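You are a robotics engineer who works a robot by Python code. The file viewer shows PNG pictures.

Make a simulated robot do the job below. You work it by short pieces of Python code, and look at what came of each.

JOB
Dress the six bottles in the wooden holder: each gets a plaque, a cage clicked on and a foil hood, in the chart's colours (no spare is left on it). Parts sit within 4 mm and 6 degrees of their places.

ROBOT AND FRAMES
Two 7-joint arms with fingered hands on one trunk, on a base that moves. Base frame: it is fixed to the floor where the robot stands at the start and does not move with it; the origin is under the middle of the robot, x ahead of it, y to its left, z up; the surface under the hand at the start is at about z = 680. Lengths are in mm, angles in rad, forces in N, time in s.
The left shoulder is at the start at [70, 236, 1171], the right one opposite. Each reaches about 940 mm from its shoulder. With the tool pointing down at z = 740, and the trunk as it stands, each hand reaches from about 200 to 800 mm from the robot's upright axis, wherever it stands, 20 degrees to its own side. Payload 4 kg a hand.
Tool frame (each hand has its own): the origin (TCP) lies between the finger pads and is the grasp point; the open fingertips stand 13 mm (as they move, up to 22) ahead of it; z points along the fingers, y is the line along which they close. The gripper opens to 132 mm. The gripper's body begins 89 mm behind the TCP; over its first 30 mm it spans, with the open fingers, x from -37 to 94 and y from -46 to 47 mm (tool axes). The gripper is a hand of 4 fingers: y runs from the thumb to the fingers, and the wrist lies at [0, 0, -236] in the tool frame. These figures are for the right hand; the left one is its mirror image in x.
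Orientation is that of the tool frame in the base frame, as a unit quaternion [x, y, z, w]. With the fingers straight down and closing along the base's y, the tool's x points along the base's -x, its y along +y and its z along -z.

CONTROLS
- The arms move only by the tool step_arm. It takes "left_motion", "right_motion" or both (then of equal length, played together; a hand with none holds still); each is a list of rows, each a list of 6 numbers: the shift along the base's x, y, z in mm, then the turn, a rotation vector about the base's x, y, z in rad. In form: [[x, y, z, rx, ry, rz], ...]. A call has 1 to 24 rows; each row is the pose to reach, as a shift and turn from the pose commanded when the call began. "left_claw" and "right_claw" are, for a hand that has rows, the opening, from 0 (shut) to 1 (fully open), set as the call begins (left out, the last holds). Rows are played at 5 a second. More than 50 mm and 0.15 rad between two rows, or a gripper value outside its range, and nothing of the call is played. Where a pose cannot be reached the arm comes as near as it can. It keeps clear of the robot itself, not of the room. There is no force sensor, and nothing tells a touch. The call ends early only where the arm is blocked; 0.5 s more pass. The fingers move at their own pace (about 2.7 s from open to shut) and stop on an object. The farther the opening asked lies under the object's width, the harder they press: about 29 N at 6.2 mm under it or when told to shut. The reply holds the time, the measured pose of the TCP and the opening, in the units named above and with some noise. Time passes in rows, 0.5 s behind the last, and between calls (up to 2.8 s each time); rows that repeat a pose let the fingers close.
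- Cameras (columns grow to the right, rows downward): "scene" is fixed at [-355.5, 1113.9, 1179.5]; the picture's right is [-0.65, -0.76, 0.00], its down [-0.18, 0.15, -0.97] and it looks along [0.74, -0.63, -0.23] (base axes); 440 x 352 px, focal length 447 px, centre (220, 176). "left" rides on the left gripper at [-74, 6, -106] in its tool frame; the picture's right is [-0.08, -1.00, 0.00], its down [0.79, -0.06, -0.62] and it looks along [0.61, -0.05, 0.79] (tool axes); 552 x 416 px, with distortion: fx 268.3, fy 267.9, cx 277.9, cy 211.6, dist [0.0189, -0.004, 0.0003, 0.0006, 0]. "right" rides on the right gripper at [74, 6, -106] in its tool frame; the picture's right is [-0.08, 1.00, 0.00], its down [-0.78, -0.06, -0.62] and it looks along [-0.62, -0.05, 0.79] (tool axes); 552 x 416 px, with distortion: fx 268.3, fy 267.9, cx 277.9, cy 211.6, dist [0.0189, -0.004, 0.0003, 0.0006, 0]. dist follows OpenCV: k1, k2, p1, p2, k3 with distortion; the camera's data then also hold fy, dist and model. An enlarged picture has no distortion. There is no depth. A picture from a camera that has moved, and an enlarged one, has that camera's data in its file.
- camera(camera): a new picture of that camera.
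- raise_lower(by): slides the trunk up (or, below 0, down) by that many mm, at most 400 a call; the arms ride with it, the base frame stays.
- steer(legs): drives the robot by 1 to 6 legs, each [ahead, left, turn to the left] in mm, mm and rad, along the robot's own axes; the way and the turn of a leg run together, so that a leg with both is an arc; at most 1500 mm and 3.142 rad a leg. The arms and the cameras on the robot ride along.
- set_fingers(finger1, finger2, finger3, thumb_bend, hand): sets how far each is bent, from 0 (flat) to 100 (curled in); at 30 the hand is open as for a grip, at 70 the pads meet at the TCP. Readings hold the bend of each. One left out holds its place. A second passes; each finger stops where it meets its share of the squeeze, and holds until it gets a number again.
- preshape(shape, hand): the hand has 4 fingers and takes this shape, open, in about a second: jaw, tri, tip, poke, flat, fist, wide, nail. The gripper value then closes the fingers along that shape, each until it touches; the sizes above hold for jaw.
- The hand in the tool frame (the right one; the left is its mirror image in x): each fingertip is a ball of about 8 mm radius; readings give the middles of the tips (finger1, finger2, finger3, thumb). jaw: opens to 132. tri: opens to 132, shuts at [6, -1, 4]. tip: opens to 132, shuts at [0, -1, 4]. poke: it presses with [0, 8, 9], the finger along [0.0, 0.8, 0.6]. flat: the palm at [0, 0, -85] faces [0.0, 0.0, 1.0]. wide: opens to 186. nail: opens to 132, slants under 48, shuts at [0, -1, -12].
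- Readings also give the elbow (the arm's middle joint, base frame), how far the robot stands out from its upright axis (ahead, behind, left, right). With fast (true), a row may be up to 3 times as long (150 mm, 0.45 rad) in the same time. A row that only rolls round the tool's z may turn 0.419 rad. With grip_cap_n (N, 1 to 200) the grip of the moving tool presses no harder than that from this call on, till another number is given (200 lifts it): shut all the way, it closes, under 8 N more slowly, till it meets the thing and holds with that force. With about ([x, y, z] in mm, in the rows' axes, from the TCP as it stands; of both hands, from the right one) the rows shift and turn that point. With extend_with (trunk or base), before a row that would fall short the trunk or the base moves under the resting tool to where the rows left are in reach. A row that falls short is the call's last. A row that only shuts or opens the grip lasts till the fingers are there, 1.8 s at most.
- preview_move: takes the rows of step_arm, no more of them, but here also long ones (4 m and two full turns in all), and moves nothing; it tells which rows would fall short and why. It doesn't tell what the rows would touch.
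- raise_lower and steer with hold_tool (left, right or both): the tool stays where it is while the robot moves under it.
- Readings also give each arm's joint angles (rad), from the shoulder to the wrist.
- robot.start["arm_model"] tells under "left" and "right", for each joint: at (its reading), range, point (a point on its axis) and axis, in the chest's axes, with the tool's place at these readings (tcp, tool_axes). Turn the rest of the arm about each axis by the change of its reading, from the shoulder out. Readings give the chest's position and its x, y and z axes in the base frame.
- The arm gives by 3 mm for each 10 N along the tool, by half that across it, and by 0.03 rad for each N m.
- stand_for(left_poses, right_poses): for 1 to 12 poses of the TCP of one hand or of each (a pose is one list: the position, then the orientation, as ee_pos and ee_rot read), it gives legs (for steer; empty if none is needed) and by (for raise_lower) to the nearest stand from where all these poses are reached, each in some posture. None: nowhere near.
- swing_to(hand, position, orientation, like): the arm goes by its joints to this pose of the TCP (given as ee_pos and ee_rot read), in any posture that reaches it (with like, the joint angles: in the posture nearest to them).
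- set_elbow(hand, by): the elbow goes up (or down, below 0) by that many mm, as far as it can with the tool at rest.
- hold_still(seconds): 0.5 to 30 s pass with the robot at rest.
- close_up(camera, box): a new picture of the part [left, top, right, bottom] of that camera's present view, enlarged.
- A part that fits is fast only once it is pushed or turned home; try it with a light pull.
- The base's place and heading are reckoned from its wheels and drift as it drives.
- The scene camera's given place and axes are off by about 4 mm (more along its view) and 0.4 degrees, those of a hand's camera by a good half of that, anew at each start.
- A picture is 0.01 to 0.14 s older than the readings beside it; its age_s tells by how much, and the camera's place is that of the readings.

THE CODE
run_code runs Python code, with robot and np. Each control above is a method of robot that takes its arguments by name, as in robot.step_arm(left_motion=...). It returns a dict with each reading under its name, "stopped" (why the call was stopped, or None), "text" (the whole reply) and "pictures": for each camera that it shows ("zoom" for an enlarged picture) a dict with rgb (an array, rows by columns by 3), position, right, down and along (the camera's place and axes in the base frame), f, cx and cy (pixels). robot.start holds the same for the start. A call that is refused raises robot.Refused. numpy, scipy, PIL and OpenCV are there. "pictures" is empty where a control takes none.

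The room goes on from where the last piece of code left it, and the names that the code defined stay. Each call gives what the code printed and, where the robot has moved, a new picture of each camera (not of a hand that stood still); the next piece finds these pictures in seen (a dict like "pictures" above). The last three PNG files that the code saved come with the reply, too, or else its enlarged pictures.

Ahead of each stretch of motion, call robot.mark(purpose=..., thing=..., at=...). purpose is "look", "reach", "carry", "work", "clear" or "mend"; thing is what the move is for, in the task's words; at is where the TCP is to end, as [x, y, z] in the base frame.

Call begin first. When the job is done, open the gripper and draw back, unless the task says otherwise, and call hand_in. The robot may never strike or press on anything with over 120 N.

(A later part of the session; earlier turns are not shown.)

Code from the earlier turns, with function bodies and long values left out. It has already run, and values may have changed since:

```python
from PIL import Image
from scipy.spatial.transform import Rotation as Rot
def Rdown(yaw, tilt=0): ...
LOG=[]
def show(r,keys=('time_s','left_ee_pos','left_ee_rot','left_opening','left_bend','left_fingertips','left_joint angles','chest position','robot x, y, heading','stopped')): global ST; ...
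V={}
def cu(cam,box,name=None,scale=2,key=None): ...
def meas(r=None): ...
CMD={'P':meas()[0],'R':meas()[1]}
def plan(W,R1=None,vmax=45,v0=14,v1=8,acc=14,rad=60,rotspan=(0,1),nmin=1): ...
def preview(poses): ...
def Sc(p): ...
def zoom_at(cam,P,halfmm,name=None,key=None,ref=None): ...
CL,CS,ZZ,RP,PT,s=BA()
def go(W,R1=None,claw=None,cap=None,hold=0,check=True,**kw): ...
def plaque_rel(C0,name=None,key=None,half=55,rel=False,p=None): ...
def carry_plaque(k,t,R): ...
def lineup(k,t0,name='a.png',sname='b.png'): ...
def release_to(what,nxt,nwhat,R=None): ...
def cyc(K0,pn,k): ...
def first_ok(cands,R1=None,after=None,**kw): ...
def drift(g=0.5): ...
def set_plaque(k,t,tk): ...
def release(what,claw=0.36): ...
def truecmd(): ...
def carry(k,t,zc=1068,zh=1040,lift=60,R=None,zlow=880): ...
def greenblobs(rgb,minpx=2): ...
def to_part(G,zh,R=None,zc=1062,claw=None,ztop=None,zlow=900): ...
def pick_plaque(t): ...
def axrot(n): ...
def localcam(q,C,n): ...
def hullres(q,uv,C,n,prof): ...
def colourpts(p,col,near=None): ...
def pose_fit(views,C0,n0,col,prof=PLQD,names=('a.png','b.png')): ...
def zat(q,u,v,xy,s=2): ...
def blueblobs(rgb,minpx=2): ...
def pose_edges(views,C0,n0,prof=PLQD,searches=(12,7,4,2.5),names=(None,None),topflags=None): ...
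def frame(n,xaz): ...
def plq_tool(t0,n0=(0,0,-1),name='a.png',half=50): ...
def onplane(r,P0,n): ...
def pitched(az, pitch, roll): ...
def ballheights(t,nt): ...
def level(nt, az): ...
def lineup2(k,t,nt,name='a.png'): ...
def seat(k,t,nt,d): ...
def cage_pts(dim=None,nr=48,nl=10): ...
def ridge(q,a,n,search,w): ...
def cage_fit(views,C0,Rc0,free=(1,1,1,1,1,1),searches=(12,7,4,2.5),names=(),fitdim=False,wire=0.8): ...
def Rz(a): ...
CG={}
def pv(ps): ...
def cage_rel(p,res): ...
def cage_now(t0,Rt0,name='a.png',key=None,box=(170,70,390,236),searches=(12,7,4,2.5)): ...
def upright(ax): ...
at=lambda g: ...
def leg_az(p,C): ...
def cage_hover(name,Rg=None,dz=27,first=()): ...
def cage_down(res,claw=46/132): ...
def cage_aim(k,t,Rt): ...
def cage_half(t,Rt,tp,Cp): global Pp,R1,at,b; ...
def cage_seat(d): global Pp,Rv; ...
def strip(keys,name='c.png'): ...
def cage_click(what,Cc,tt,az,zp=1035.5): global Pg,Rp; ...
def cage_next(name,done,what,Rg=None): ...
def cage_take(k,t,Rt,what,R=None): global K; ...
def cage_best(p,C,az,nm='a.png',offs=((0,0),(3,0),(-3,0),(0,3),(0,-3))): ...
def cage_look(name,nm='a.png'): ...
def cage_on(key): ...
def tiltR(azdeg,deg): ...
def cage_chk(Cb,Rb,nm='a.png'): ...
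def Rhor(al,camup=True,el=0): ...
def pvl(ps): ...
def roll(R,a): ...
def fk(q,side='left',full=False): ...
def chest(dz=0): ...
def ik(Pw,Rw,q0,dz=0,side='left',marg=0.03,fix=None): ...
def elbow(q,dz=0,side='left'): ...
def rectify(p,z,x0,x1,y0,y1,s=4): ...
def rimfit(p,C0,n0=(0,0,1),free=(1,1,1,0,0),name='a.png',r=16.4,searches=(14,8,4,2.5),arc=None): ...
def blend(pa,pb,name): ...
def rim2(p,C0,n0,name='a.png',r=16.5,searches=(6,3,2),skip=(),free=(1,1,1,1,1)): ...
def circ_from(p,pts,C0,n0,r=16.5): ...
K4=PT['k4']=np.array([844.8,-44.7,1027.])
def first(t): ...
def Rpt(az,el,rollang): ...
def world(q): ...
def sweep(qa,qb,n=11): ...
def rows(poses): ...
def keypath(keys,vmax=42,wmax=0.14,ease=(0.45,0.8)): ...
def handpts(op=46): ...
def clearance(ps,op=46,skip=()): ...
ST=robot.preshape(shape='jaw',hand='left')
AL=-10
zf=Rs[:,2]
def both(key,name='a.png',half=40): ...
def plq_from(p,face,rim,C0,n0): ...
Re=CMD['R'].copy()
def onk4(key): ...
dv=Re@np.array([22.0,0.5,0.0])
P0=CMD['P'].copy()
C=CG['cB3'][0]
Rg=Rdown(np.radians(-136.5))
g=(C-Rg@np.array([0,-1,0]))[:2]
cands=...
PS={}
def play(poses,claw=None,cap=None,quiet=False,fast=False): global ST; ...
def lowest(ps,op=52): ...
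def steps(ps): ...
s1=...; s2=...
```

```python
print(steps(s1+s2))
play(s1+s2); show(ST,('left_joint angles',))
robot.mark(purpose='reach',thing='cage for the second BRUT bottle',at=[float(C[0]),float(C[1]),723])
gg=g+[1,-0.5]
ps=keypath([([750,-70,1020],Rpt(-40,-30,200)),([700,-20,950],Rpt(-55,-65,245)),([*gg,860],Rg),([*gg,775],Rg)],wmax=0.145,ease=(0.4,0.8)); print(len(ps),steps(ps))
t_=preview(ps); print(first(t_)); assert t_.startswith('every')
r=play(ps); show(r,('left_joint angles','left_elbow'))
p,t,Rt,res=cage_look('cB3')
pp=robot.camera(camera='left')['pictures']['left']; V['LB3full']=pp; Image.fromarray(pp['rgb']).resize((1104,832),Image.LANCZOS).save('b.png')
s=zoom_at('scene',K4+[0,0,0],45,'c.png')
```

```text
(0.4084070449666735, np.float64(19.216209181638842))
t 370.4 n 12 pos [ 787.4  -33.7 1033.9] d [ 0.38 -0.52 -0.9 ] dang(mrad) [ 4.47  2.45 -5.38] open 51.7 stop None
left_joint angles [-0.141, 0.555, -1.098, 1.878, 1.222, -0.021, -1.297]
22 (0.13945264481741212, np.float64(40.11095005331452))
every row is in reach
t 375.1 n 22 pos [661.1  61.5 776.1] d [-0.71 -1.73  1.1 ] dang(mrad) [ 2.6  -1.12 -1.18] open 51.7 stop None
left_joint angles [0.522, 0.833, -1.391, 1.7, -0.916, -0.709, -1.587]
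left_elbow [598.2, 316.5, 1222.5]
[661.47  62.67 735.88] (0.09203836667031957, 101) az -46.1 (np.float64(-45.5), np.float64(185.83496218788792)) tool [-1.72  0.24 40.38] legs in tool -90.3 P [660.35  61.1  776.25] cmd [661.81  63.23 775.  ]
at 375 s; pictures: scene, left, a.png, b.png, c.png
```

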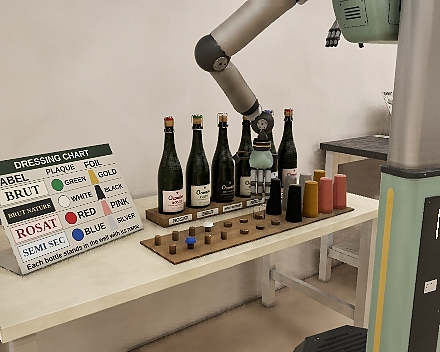

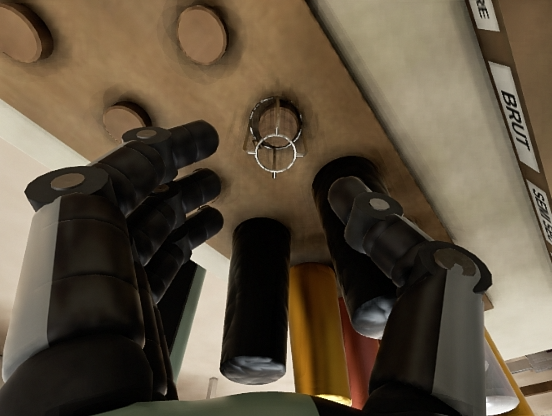

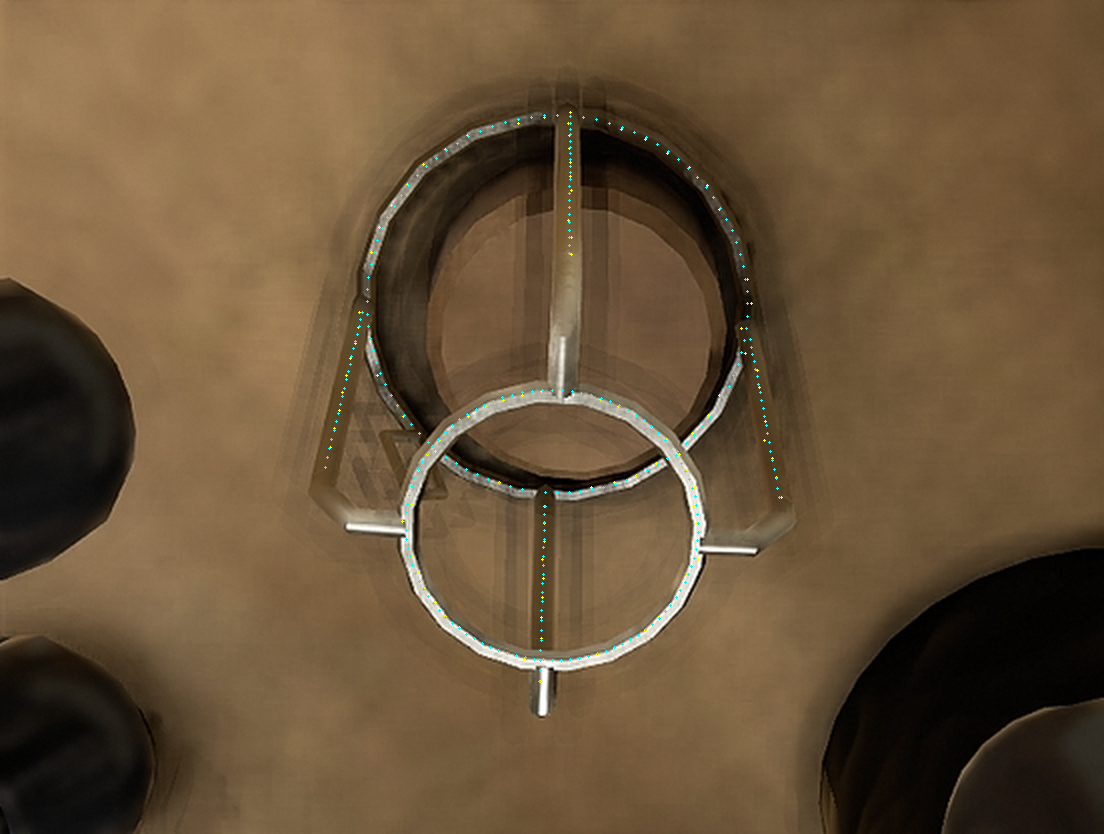

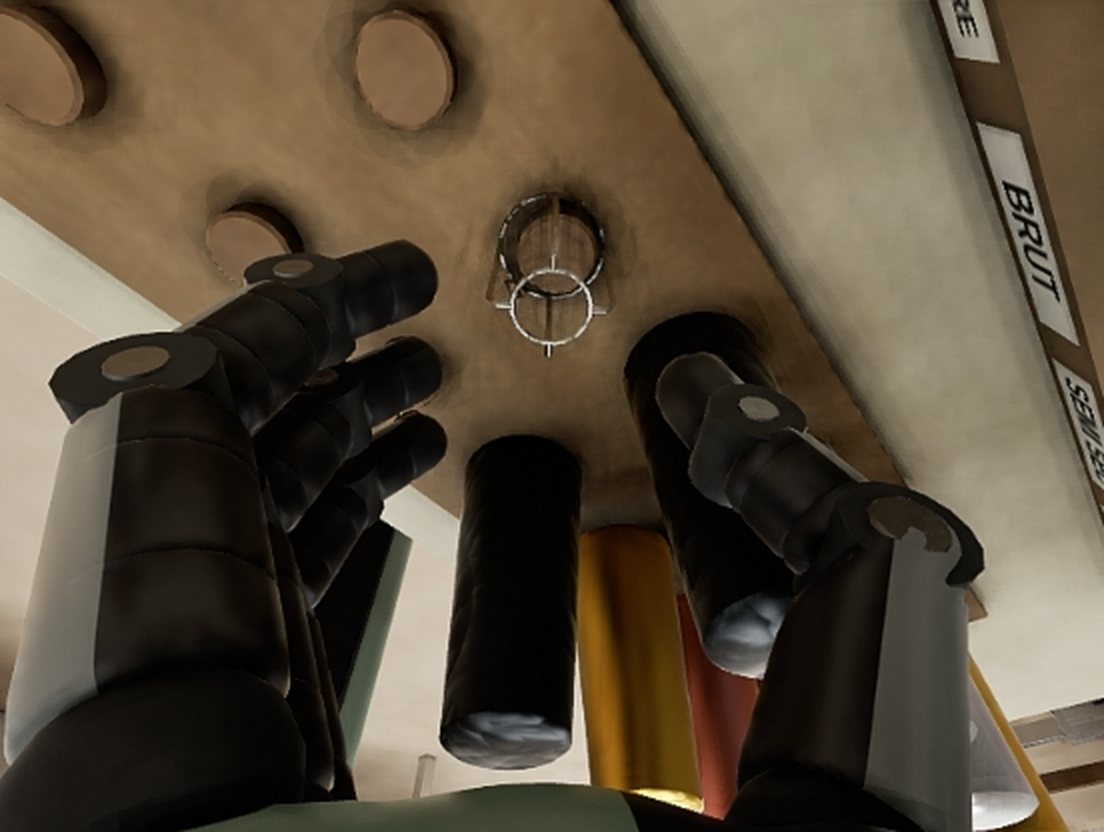

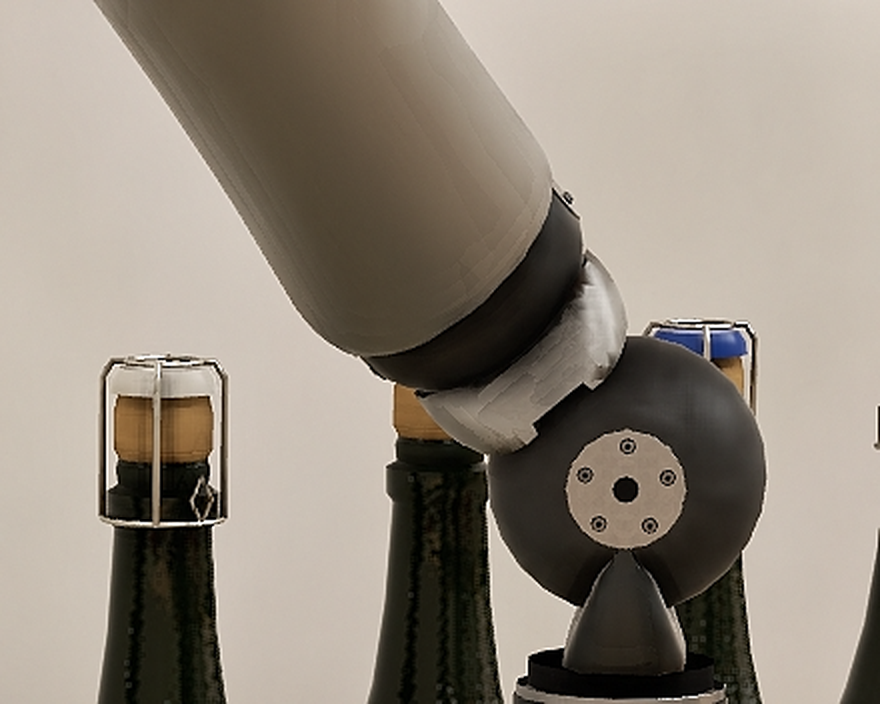

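```python
GC=np.array([0.4,-1.0,-10.5]); Cb=res[0].copy(); Cb[2]=735.5; Rb=res[1]; Rg=Rb@Rdown(np.radians(-90)); tgt=Cb-Rg@GC+[0.5,0.6,0]
go([tgt+[0,0,20],tgt],Rg,v0=9,v1=3,acc=4,vmax=14,rad=8,claw=46/132,cap=200,rotspan=(0,0.6))
t,Rt,res=cage_chk(Cb,Rb)
pp=robot.camera(camera='left')['pictures']['left']; Image.fromarray(pp['rgb']).resize((1104,832),Image.LANCZOS).save('b.png')
s=zoom_at('scene',[665,20,780],80,'c.png')
```

```text
t 376.7 n 6 pos [661.4  63.4 724.1] d [-0.17 -0.87 -0.9 ] dang(mrad) [3.71 1.5  2.21] open 46.2 stop None
[659.53  63.28 736.7 ] (0.08916461439119557, 107) tool [ -0.32   0.98 -11.12] at the balls [-0.21  0.95  4.5 ] axis [-6.6   1.91] legs -89.7 P [659.98  62.38 725.57] cmd [661.57  64.27 725.  ]
at 377 s; pictures: scene, left, a.png, b.png, c.png
```

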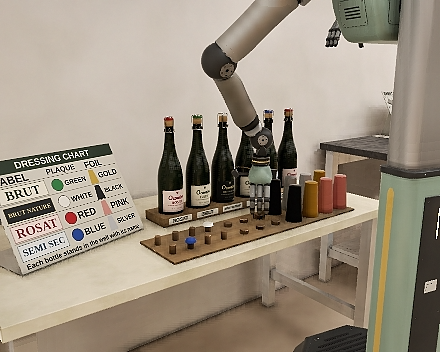

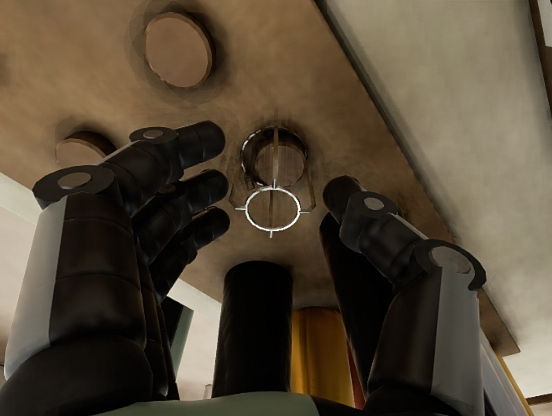

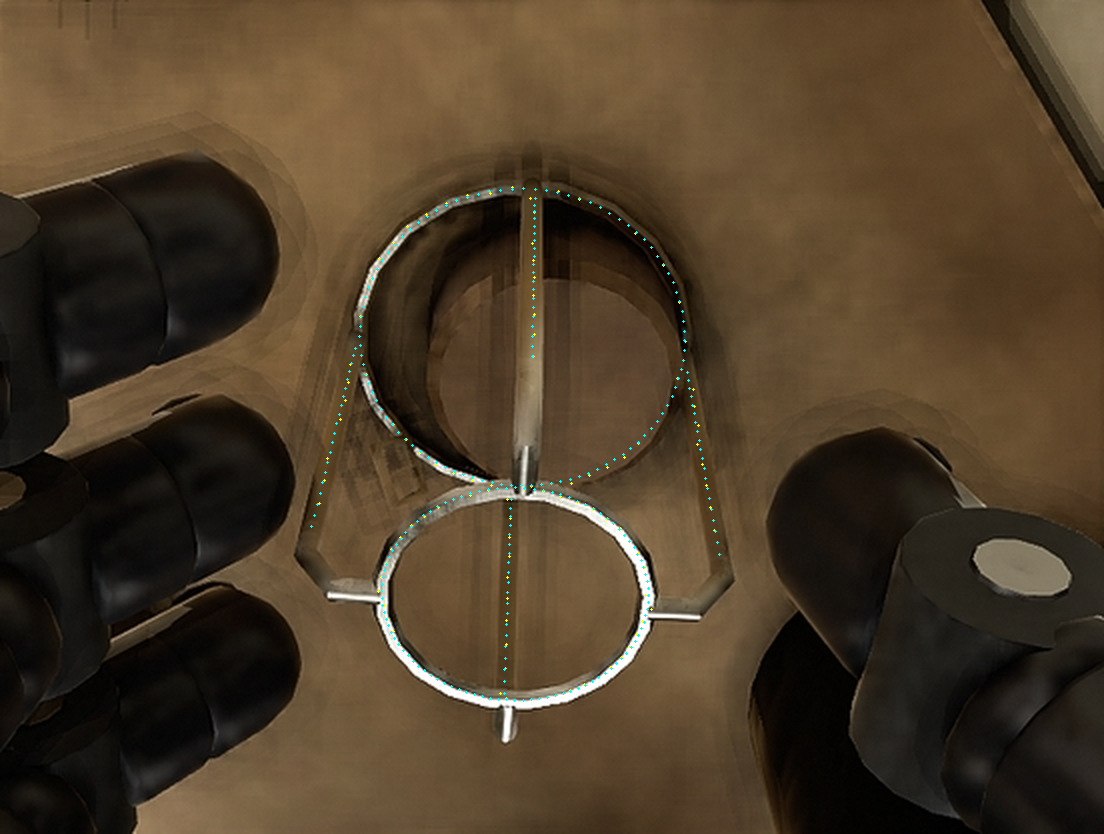

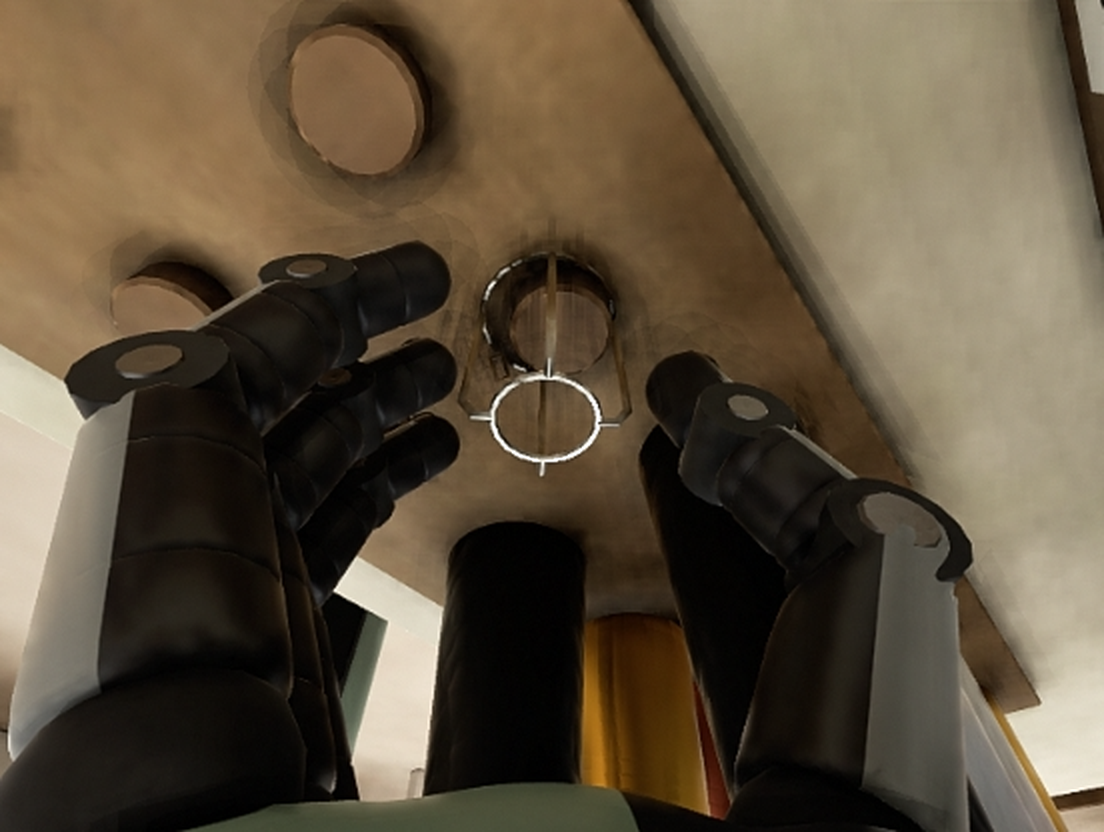

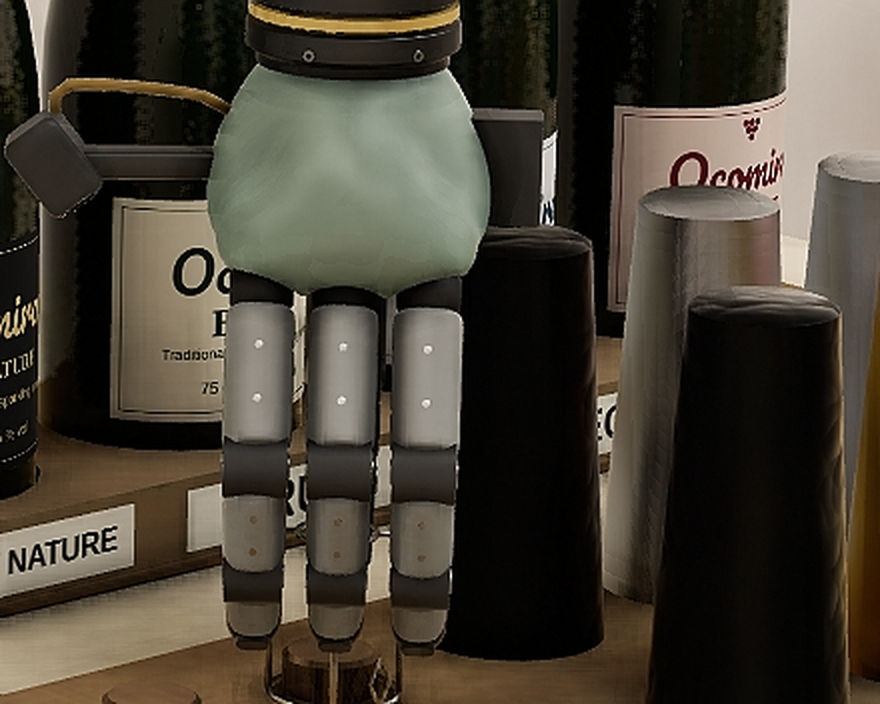

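```python
Pn=CMD['P']+CMD['R']@np.array([-0.5,0.6,0])
play([(Pn,CMD['R'])]*8,claw=0,cap=7); show(ST,('left_fingertips',))
t,Rt,res=cage_chk(res[0],res[1],'b.png')
assert abs(np.degrees(np.arctan2(Rt[1,0],Rt[0,0]))+90)<5
K=PT['k4']; robot.mark(purpose='carry',thing='cage for the second BRUT bottle',at=[float(K[0]),float(K[1]),1018])
play([(Pn+[0,0,z],CMD['R']) for z in (3,8,15,24)]); show(ST,('left_fingertips',))
t,Rt,res=cage_chk(res[0]+[0,0,24],res[1])
```

```text
t 379.2 n 8 pos [660.7  63.4 724.7] d [-0.81 -1.65 -0.3 ] dang(mrad) [3.71 1.5  2.21] open 24.2 stop None
left_fingertips [[-22.8, 8.3, 4.5], [0.0, 26.0, 5.3], [22.3, 5.2, 5.8], [-0.2, -27.6, 2.5]]
[661.63  60.76 736.43] (0.07999355067398574, 101) tool [  0.06  -2.05 -10.65] at the balls [ 0.11 -2.05  4.5 ] axis [-3.33 -0.24] legs -92.4 P [660.26  62.3  725.78] cmd [661.51  65.05 725.  ]
t 380.5 n 4 pos [660.5  63.3 748.5] d [-1.01 -1.75 -0.5 ] dang(mrad) [ 2.6  -1.11  4.07] open 1.1 stop None
left_fingertips [[-23.2, 4.8, 5.5], [-0.5, 11.7, 5.2], [23.0, 3.9, 6.1], [-0.2, -12.2, 2.4]]
[660.27  60.62 760.33] (0.12986114672833657, 57) tool [ -0.32  -1.8  -11.49] at the balls [-0.52 -1.78  4.5 ] axis [12.3 -0.7] legs -91.2 P [658.8   61.72 748.85] cmd [661.51  65.05 749.  ]
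at 381 s; pictures: scene, left, b.png, a.png
```

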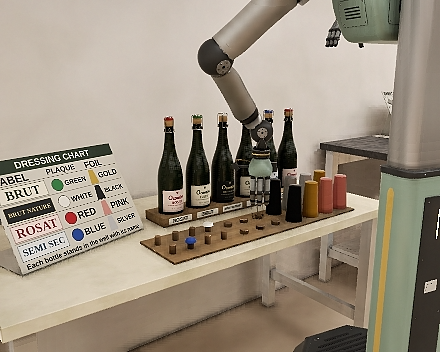

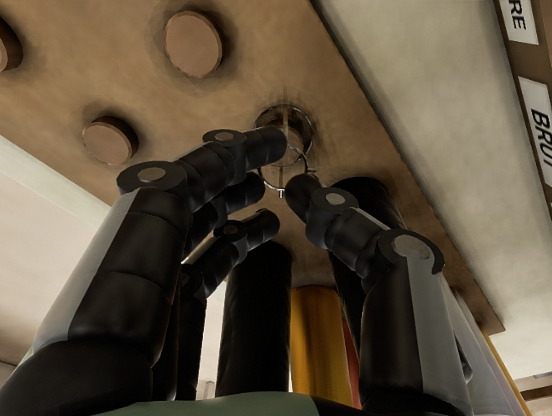

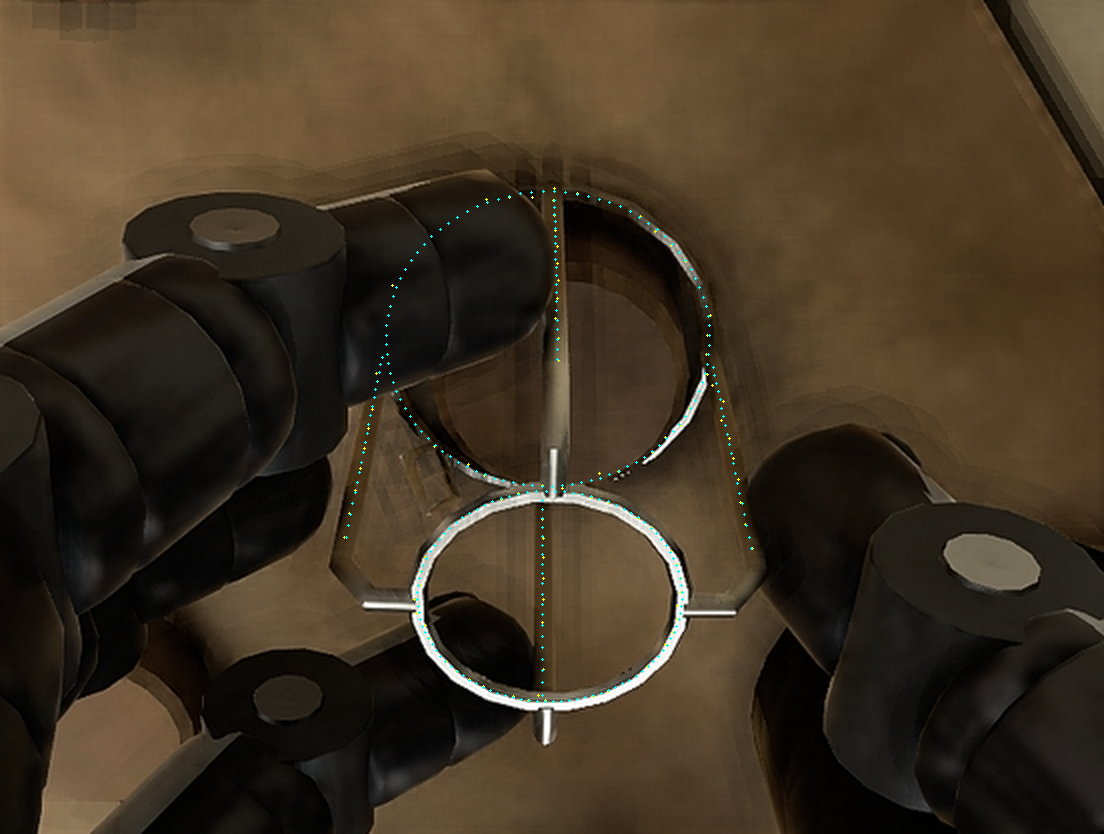

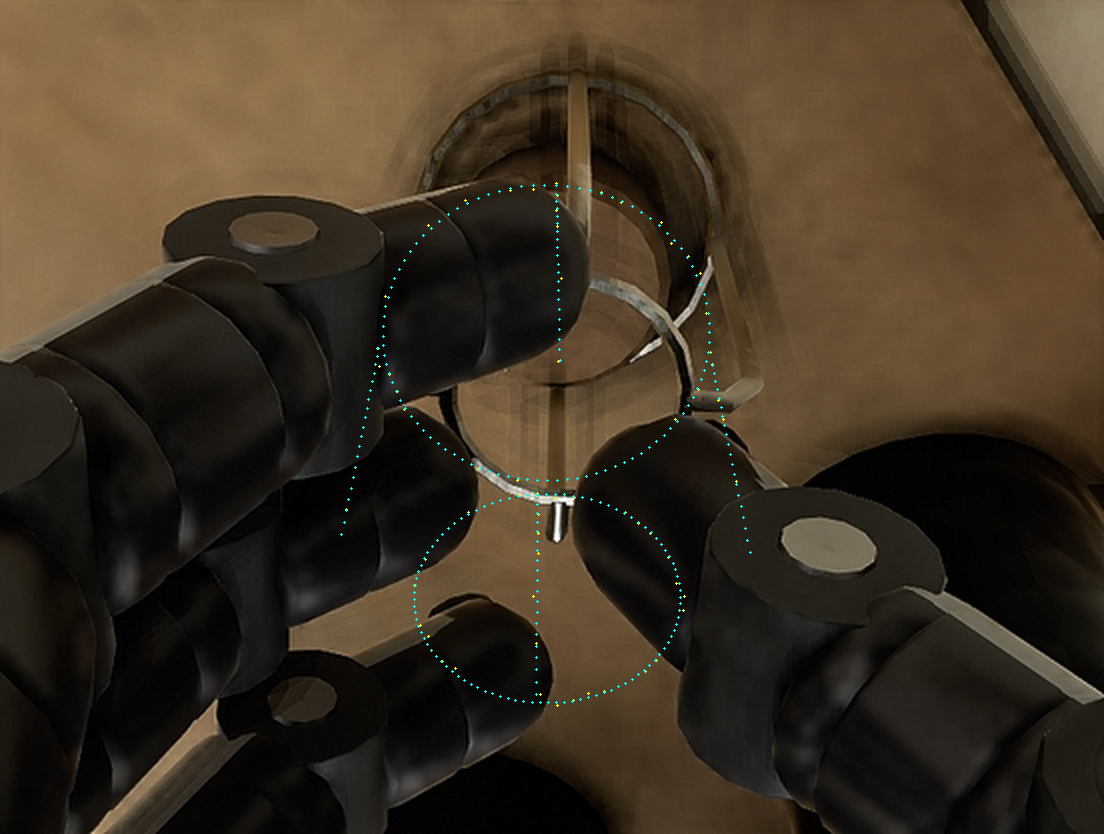

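```python
robot.mark(purpose='mend',thing='cage for the second BRUT bottle, still on its peg',at=[661,62,724])
play([(CMD['P']+[0,0,3],CMD['R'])]*3,claw=48/132,cap=200); show(ST,('left_fingertips',))
CG['cB3']=(np.array([661.6,61.0,735.5]),-44.)
p,t,Rt,res=cage_look('cB3')
```

```text
t 381.6 n 3 pos [660.1  64.  752.9] d [-1.41 -1.05  0.9 ] dang(mrad) [1.86 0.75 0.36] open 45.7 stop None
left_fingertips [[-22.8, 31.0, 4.8], [0.6, 31.1, 5.4], [23.1, 31.9, 4.8], [-0.5, -33.1, 3.6]]
[666.4   63.45 736.3 ] (0.09371384967612957, 104) az -46.1 (np.float64(-45.0), np.float64(183.7951434144521)) tool [-4.95 -3.45 17.24] legs in tool -90.0 P [660.44  62.48 753.54] cmd [661.51  65.05 752.  ]
at 382 s; pictures: scene, left, a.png
```

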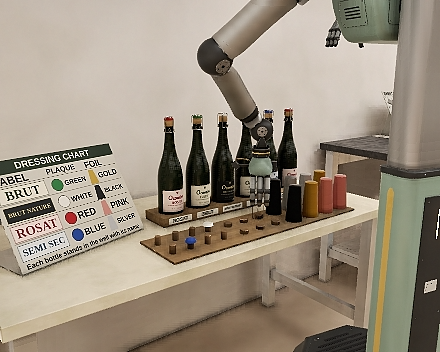

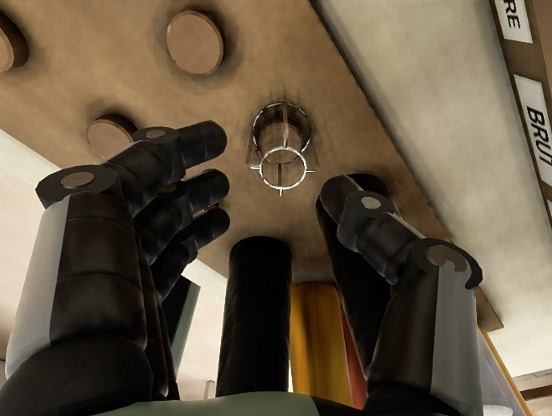

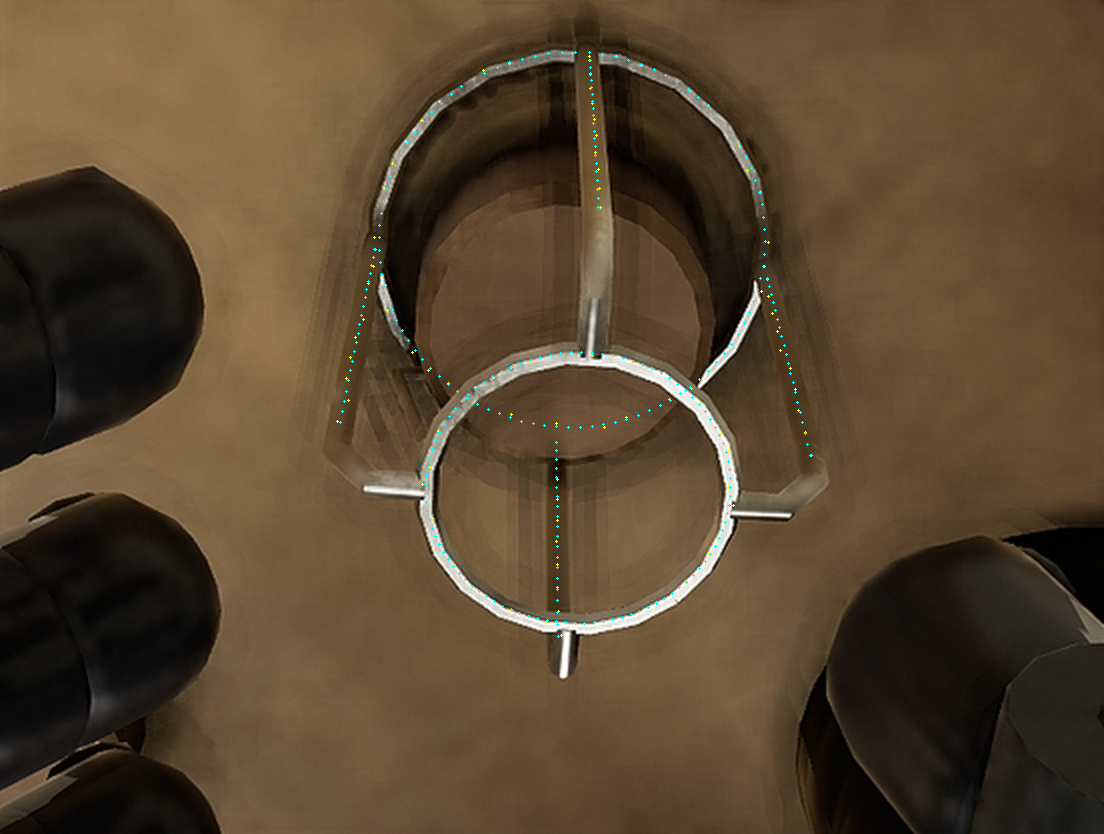

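```python
GC=np.array([0.3,-1.0,-12.]); tgt=CMD['P']+CMD['R']@(t-GC); Rg=CMD['R'].copy(); Cb,Rb=res[0],res[1]
play([(np.r_[tgt[:2],z],Rg) for z in (748,740,731,tgt[2]+2,tgt[2])])
t,Rt,res=cage_chk(Cb,Rb)
```

```text
t 383.1 n 5 pos [667.   66.7 722.2] d [ 0.01 -0.23 -0.56] dang(mrad) [1.86 0.75 0.36] open 47.3 stop None
[666.32  62.24 735.76] (0.08141038019299754, 100) tool [  0.84  -1.88 -12.72] at the balls [ 0.83 -1.88  4.5 ] axis [0.45 0.3 ] legs -90.0 P [665.62  64.21 723.04] cmd [666.99  66.93 722.76]
at 383 s; pictures: scene, left, a.png
```

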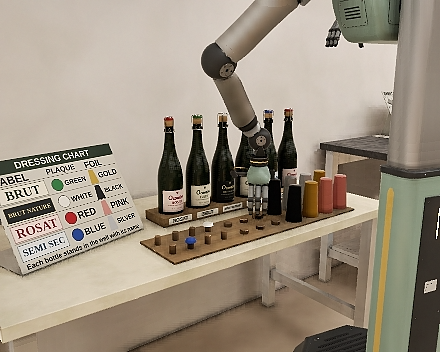

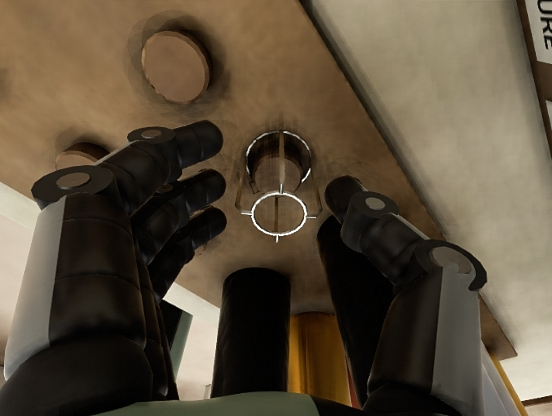

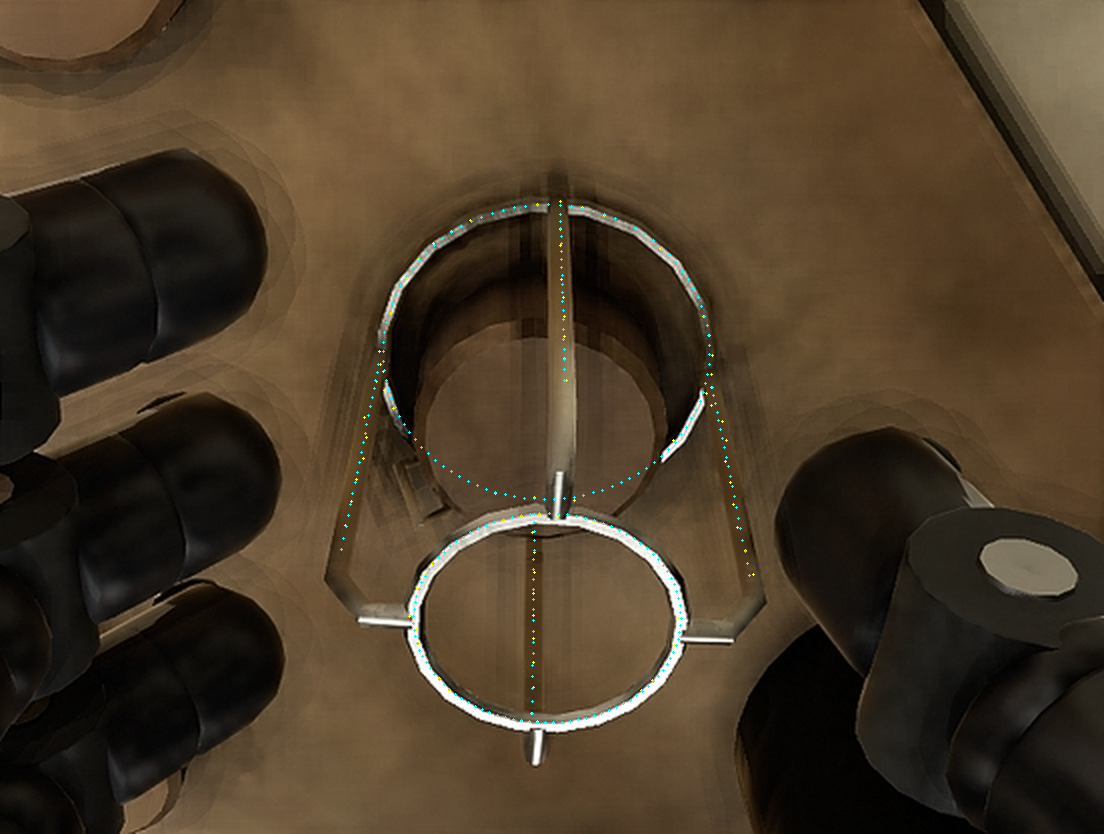

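```python
play([(CMD['P'].copy(),Rg)]*9,claw=0,cap=7); show(ST,('left_fingertips',))
t,Rt,res=cage_chk(res[0],res[1])
```

```text
t 385.8 n 9 pos [667.2  66.5 722.4] d [ 0.21 -0.43 -0.36] dang(mrad) [1.86 0.75 0.36] open 22.2 stop None
left_fingertips [[-22.9, 7.7, 5.2], [-0.4, 26.2, 5.9], [23.0, 6.1, 5.9], [0.6, -27.4, 4.1]]
[665.25  63.61 736.28] (0.08626907102362726, 97) tool [  0.62   0.1  -13.17] at the balls [ 0.57 -0.33  4.5 ] axis [ 2.9  24.32] legs -91.3 P [665.78  64.01 723.11] cmd [666.99  66.93 722.76]
at 386 s; pictures: scene, left, a.png
```

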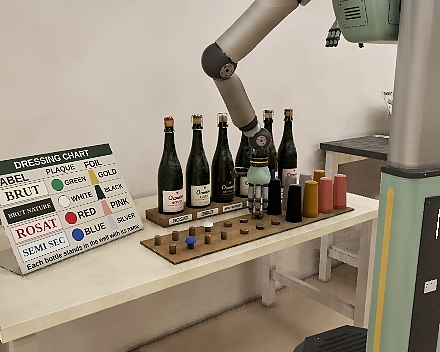

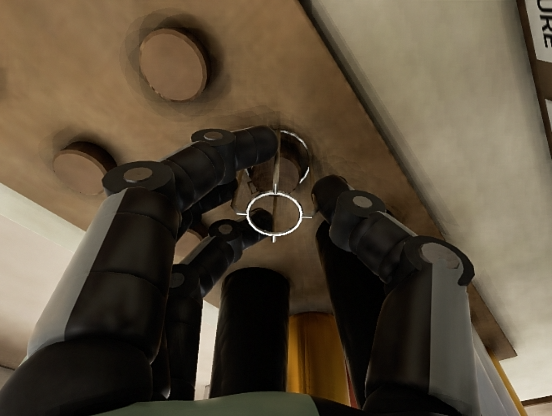

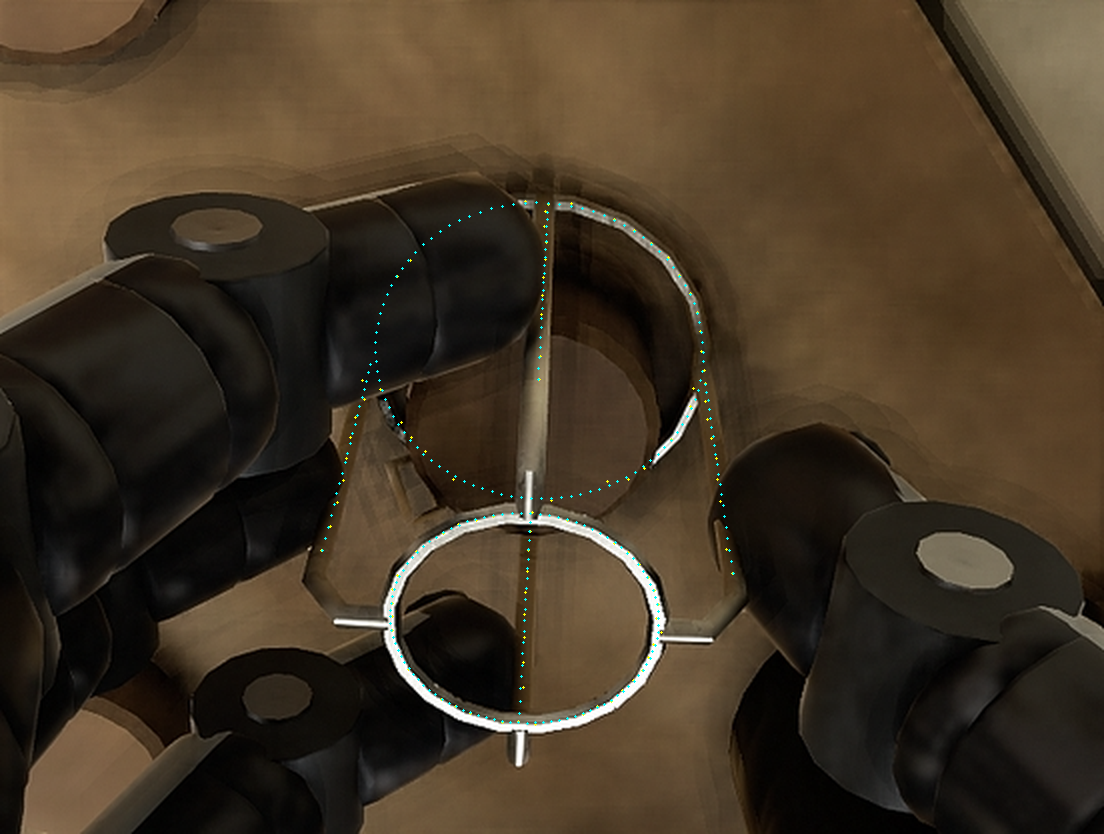

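```python
robot.mark(purpose='carry',thing='cage for the second BRUT bottle',at=[float(K[0]),float(K[1]),1018])
Pn=CMD['P'].copy(); sx=Rg@np.array([2.0,0,0])
play([(Pn+sx*f+[0,0,z],Rg) for f,z in ((0.6,2),(1,7),(1,15),(1,24))]); show(ST,('left_fingertips',))
t,Rt,res=cage_chk(res[0]+sx+[0,0,24],res[1])
assert ST['left_opening']>18 and res[4]>85 and abs(t[2]+13)<3
Rb=Rdown(np.radians(-136)); a=Rb@Rt[:,2]; Rb=Rot.from_rotvec(np.cross(a,[0,0,1])).as_matrix()@Rb
r=carry('k4',t+[-0.3,-0.6,0],zc=1082,zh=1072,lift=95,R=Rb,zlow=950); show(r,('left_opening','left_fingertips'))
t,Rt,tp,Cp=cage_aim('k4',t,Rt)
```

```text
t 387.1 n 4 pos [666.5  66.7 745.8] d [ 0.95  1.16 -0.96] dang(mrad) [ 2.6  -1.11  0.36] open 22.7 stop None
left_fingertips [[-22.9, 7.7, 5.2], [-0.3, 25.9, 4.8], [23.0, 6.1, 5.9], [0.6, -27.4, 4.1]]
[664.85  63.75 759.98] (0.08210069219012744, 107) tool [  0.44  -0.47 -13.4 ] at the balls [ 0.3  -0.65  4.5 ] axis [8.03 9.89] legs -91.4 P [664.86  64.41 746.58] cmd [665.55  65.54 746.76]
t 390.4 n 15 pos [ 844.   -44.7 1071.6] d [-0.15 -0.57 -0.4 ] dang(mrad) [ 4.76 -1.49  2.69] open 21.7 stop None
[1.747, 0.576, -2.0, 1.737, -1.225, 0.098, -0.983] [295.4, -93.6, 1441.9]
left_opening 21.7
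left_fingertips [[-22.9, 7.7, 5.2], [-0.3, 25.8, 6.2], [23.0, 6.1, 5.9], [0.6, -27.4, 4.1]]
cage top [ 843.71  -45.58 1087.03] e 0.09 n 95 tool [  0.81  -0.16 -13.16] bottom [ 0.17 -0.8  34.24] axis mrad [13.41 13.59] legs -91.0
plaque [ 844.14  -46.42 1028.4 ] [ 0.73 -1.8  45.46] e 0.06 P [ 844.01  -44.84 1073.87] cmd [ 844.15  -44.13 1072.  ]
at 390 s; pictures: scene, left, a.png, b.png
```

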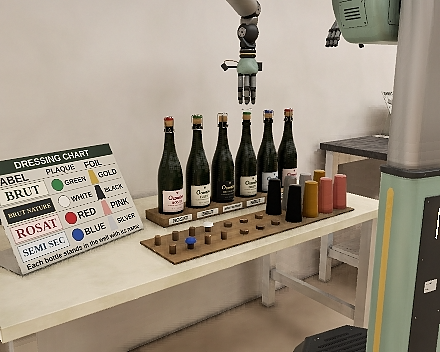

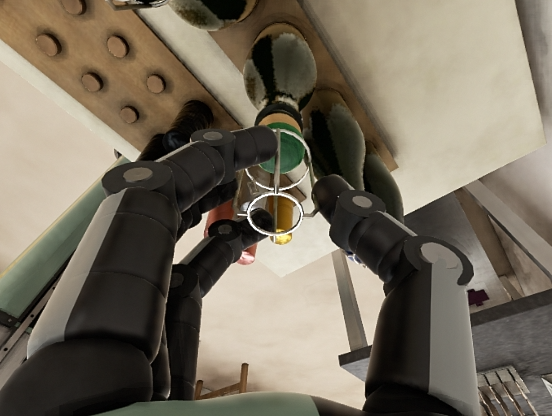

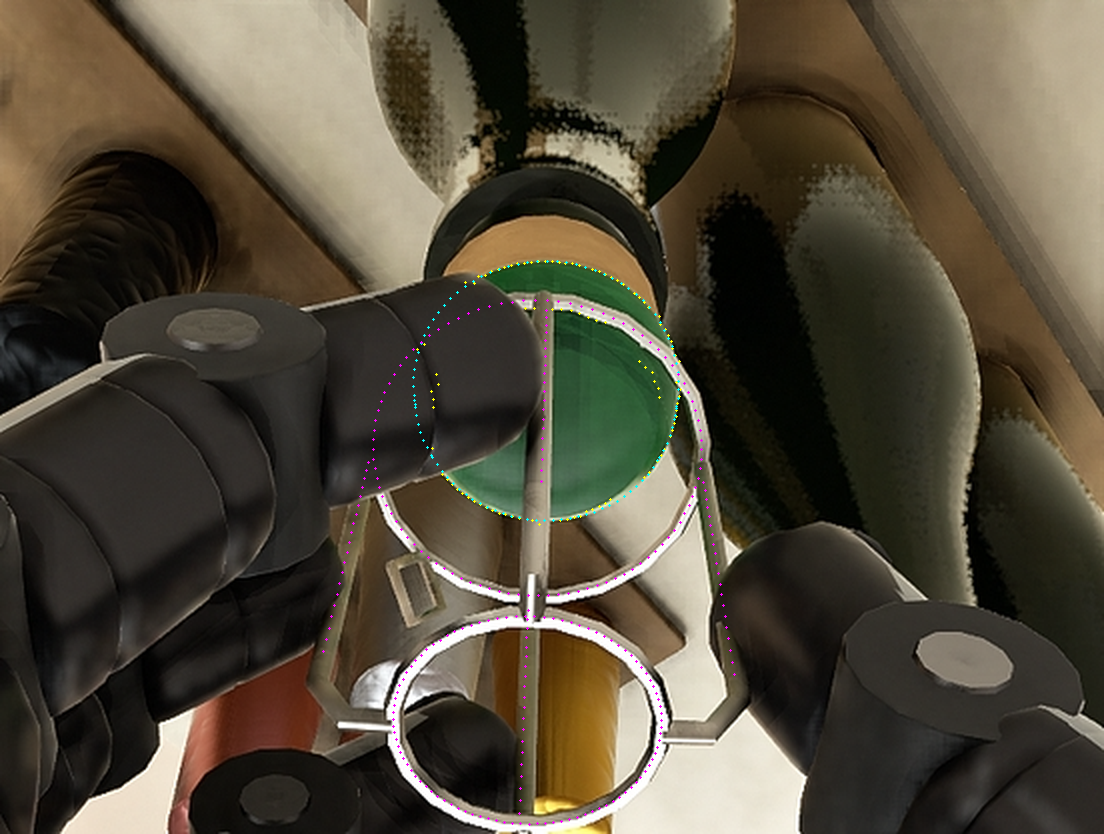

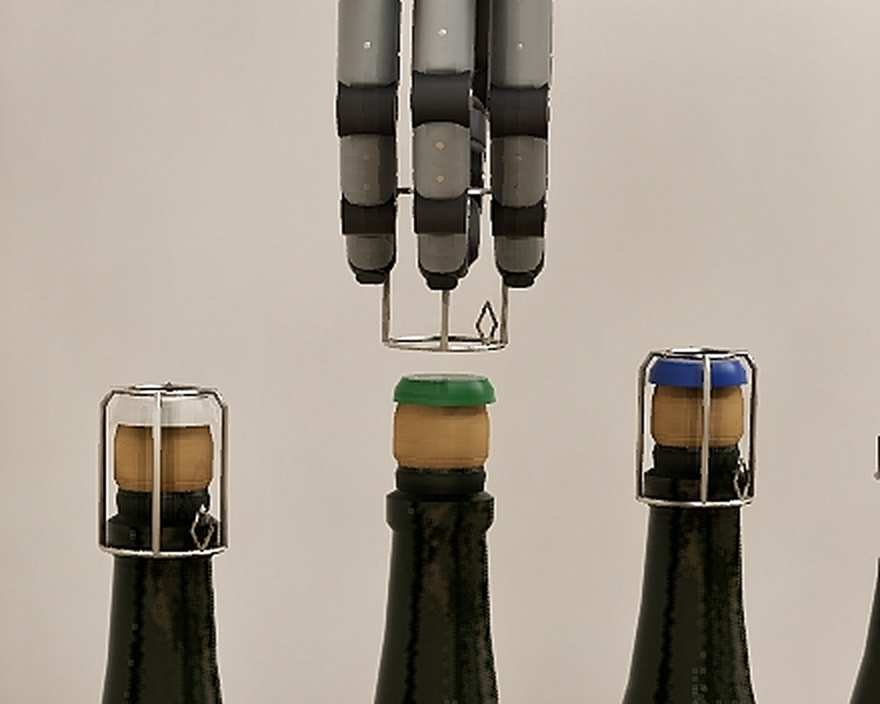

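```python
dd=np.array([-1.1,0.3,0])
d=cage_half(t,Rt,tp+dd,Cp+CMD['R']@dd)
```

```text
t 392.2 n 7 pos [ 844.7  -44.9 1039.5] d [-0.29 -0.31 -0.57] dang(mrad) [-1.63 -0.15  0.89] open 21.7 stop None
plaque [ 844.67  -45.05 1028.4 ] [-1.09 -0.16 10.74] e 0.16 off the cage axis (tool) [-1.58  0.32  0.  ] P [ 843.98  -45.67 1039.16] cmd [ 844.99  -44.59 1040.07]
at 392 s; pictures: scene, left, a.png, b.png
```

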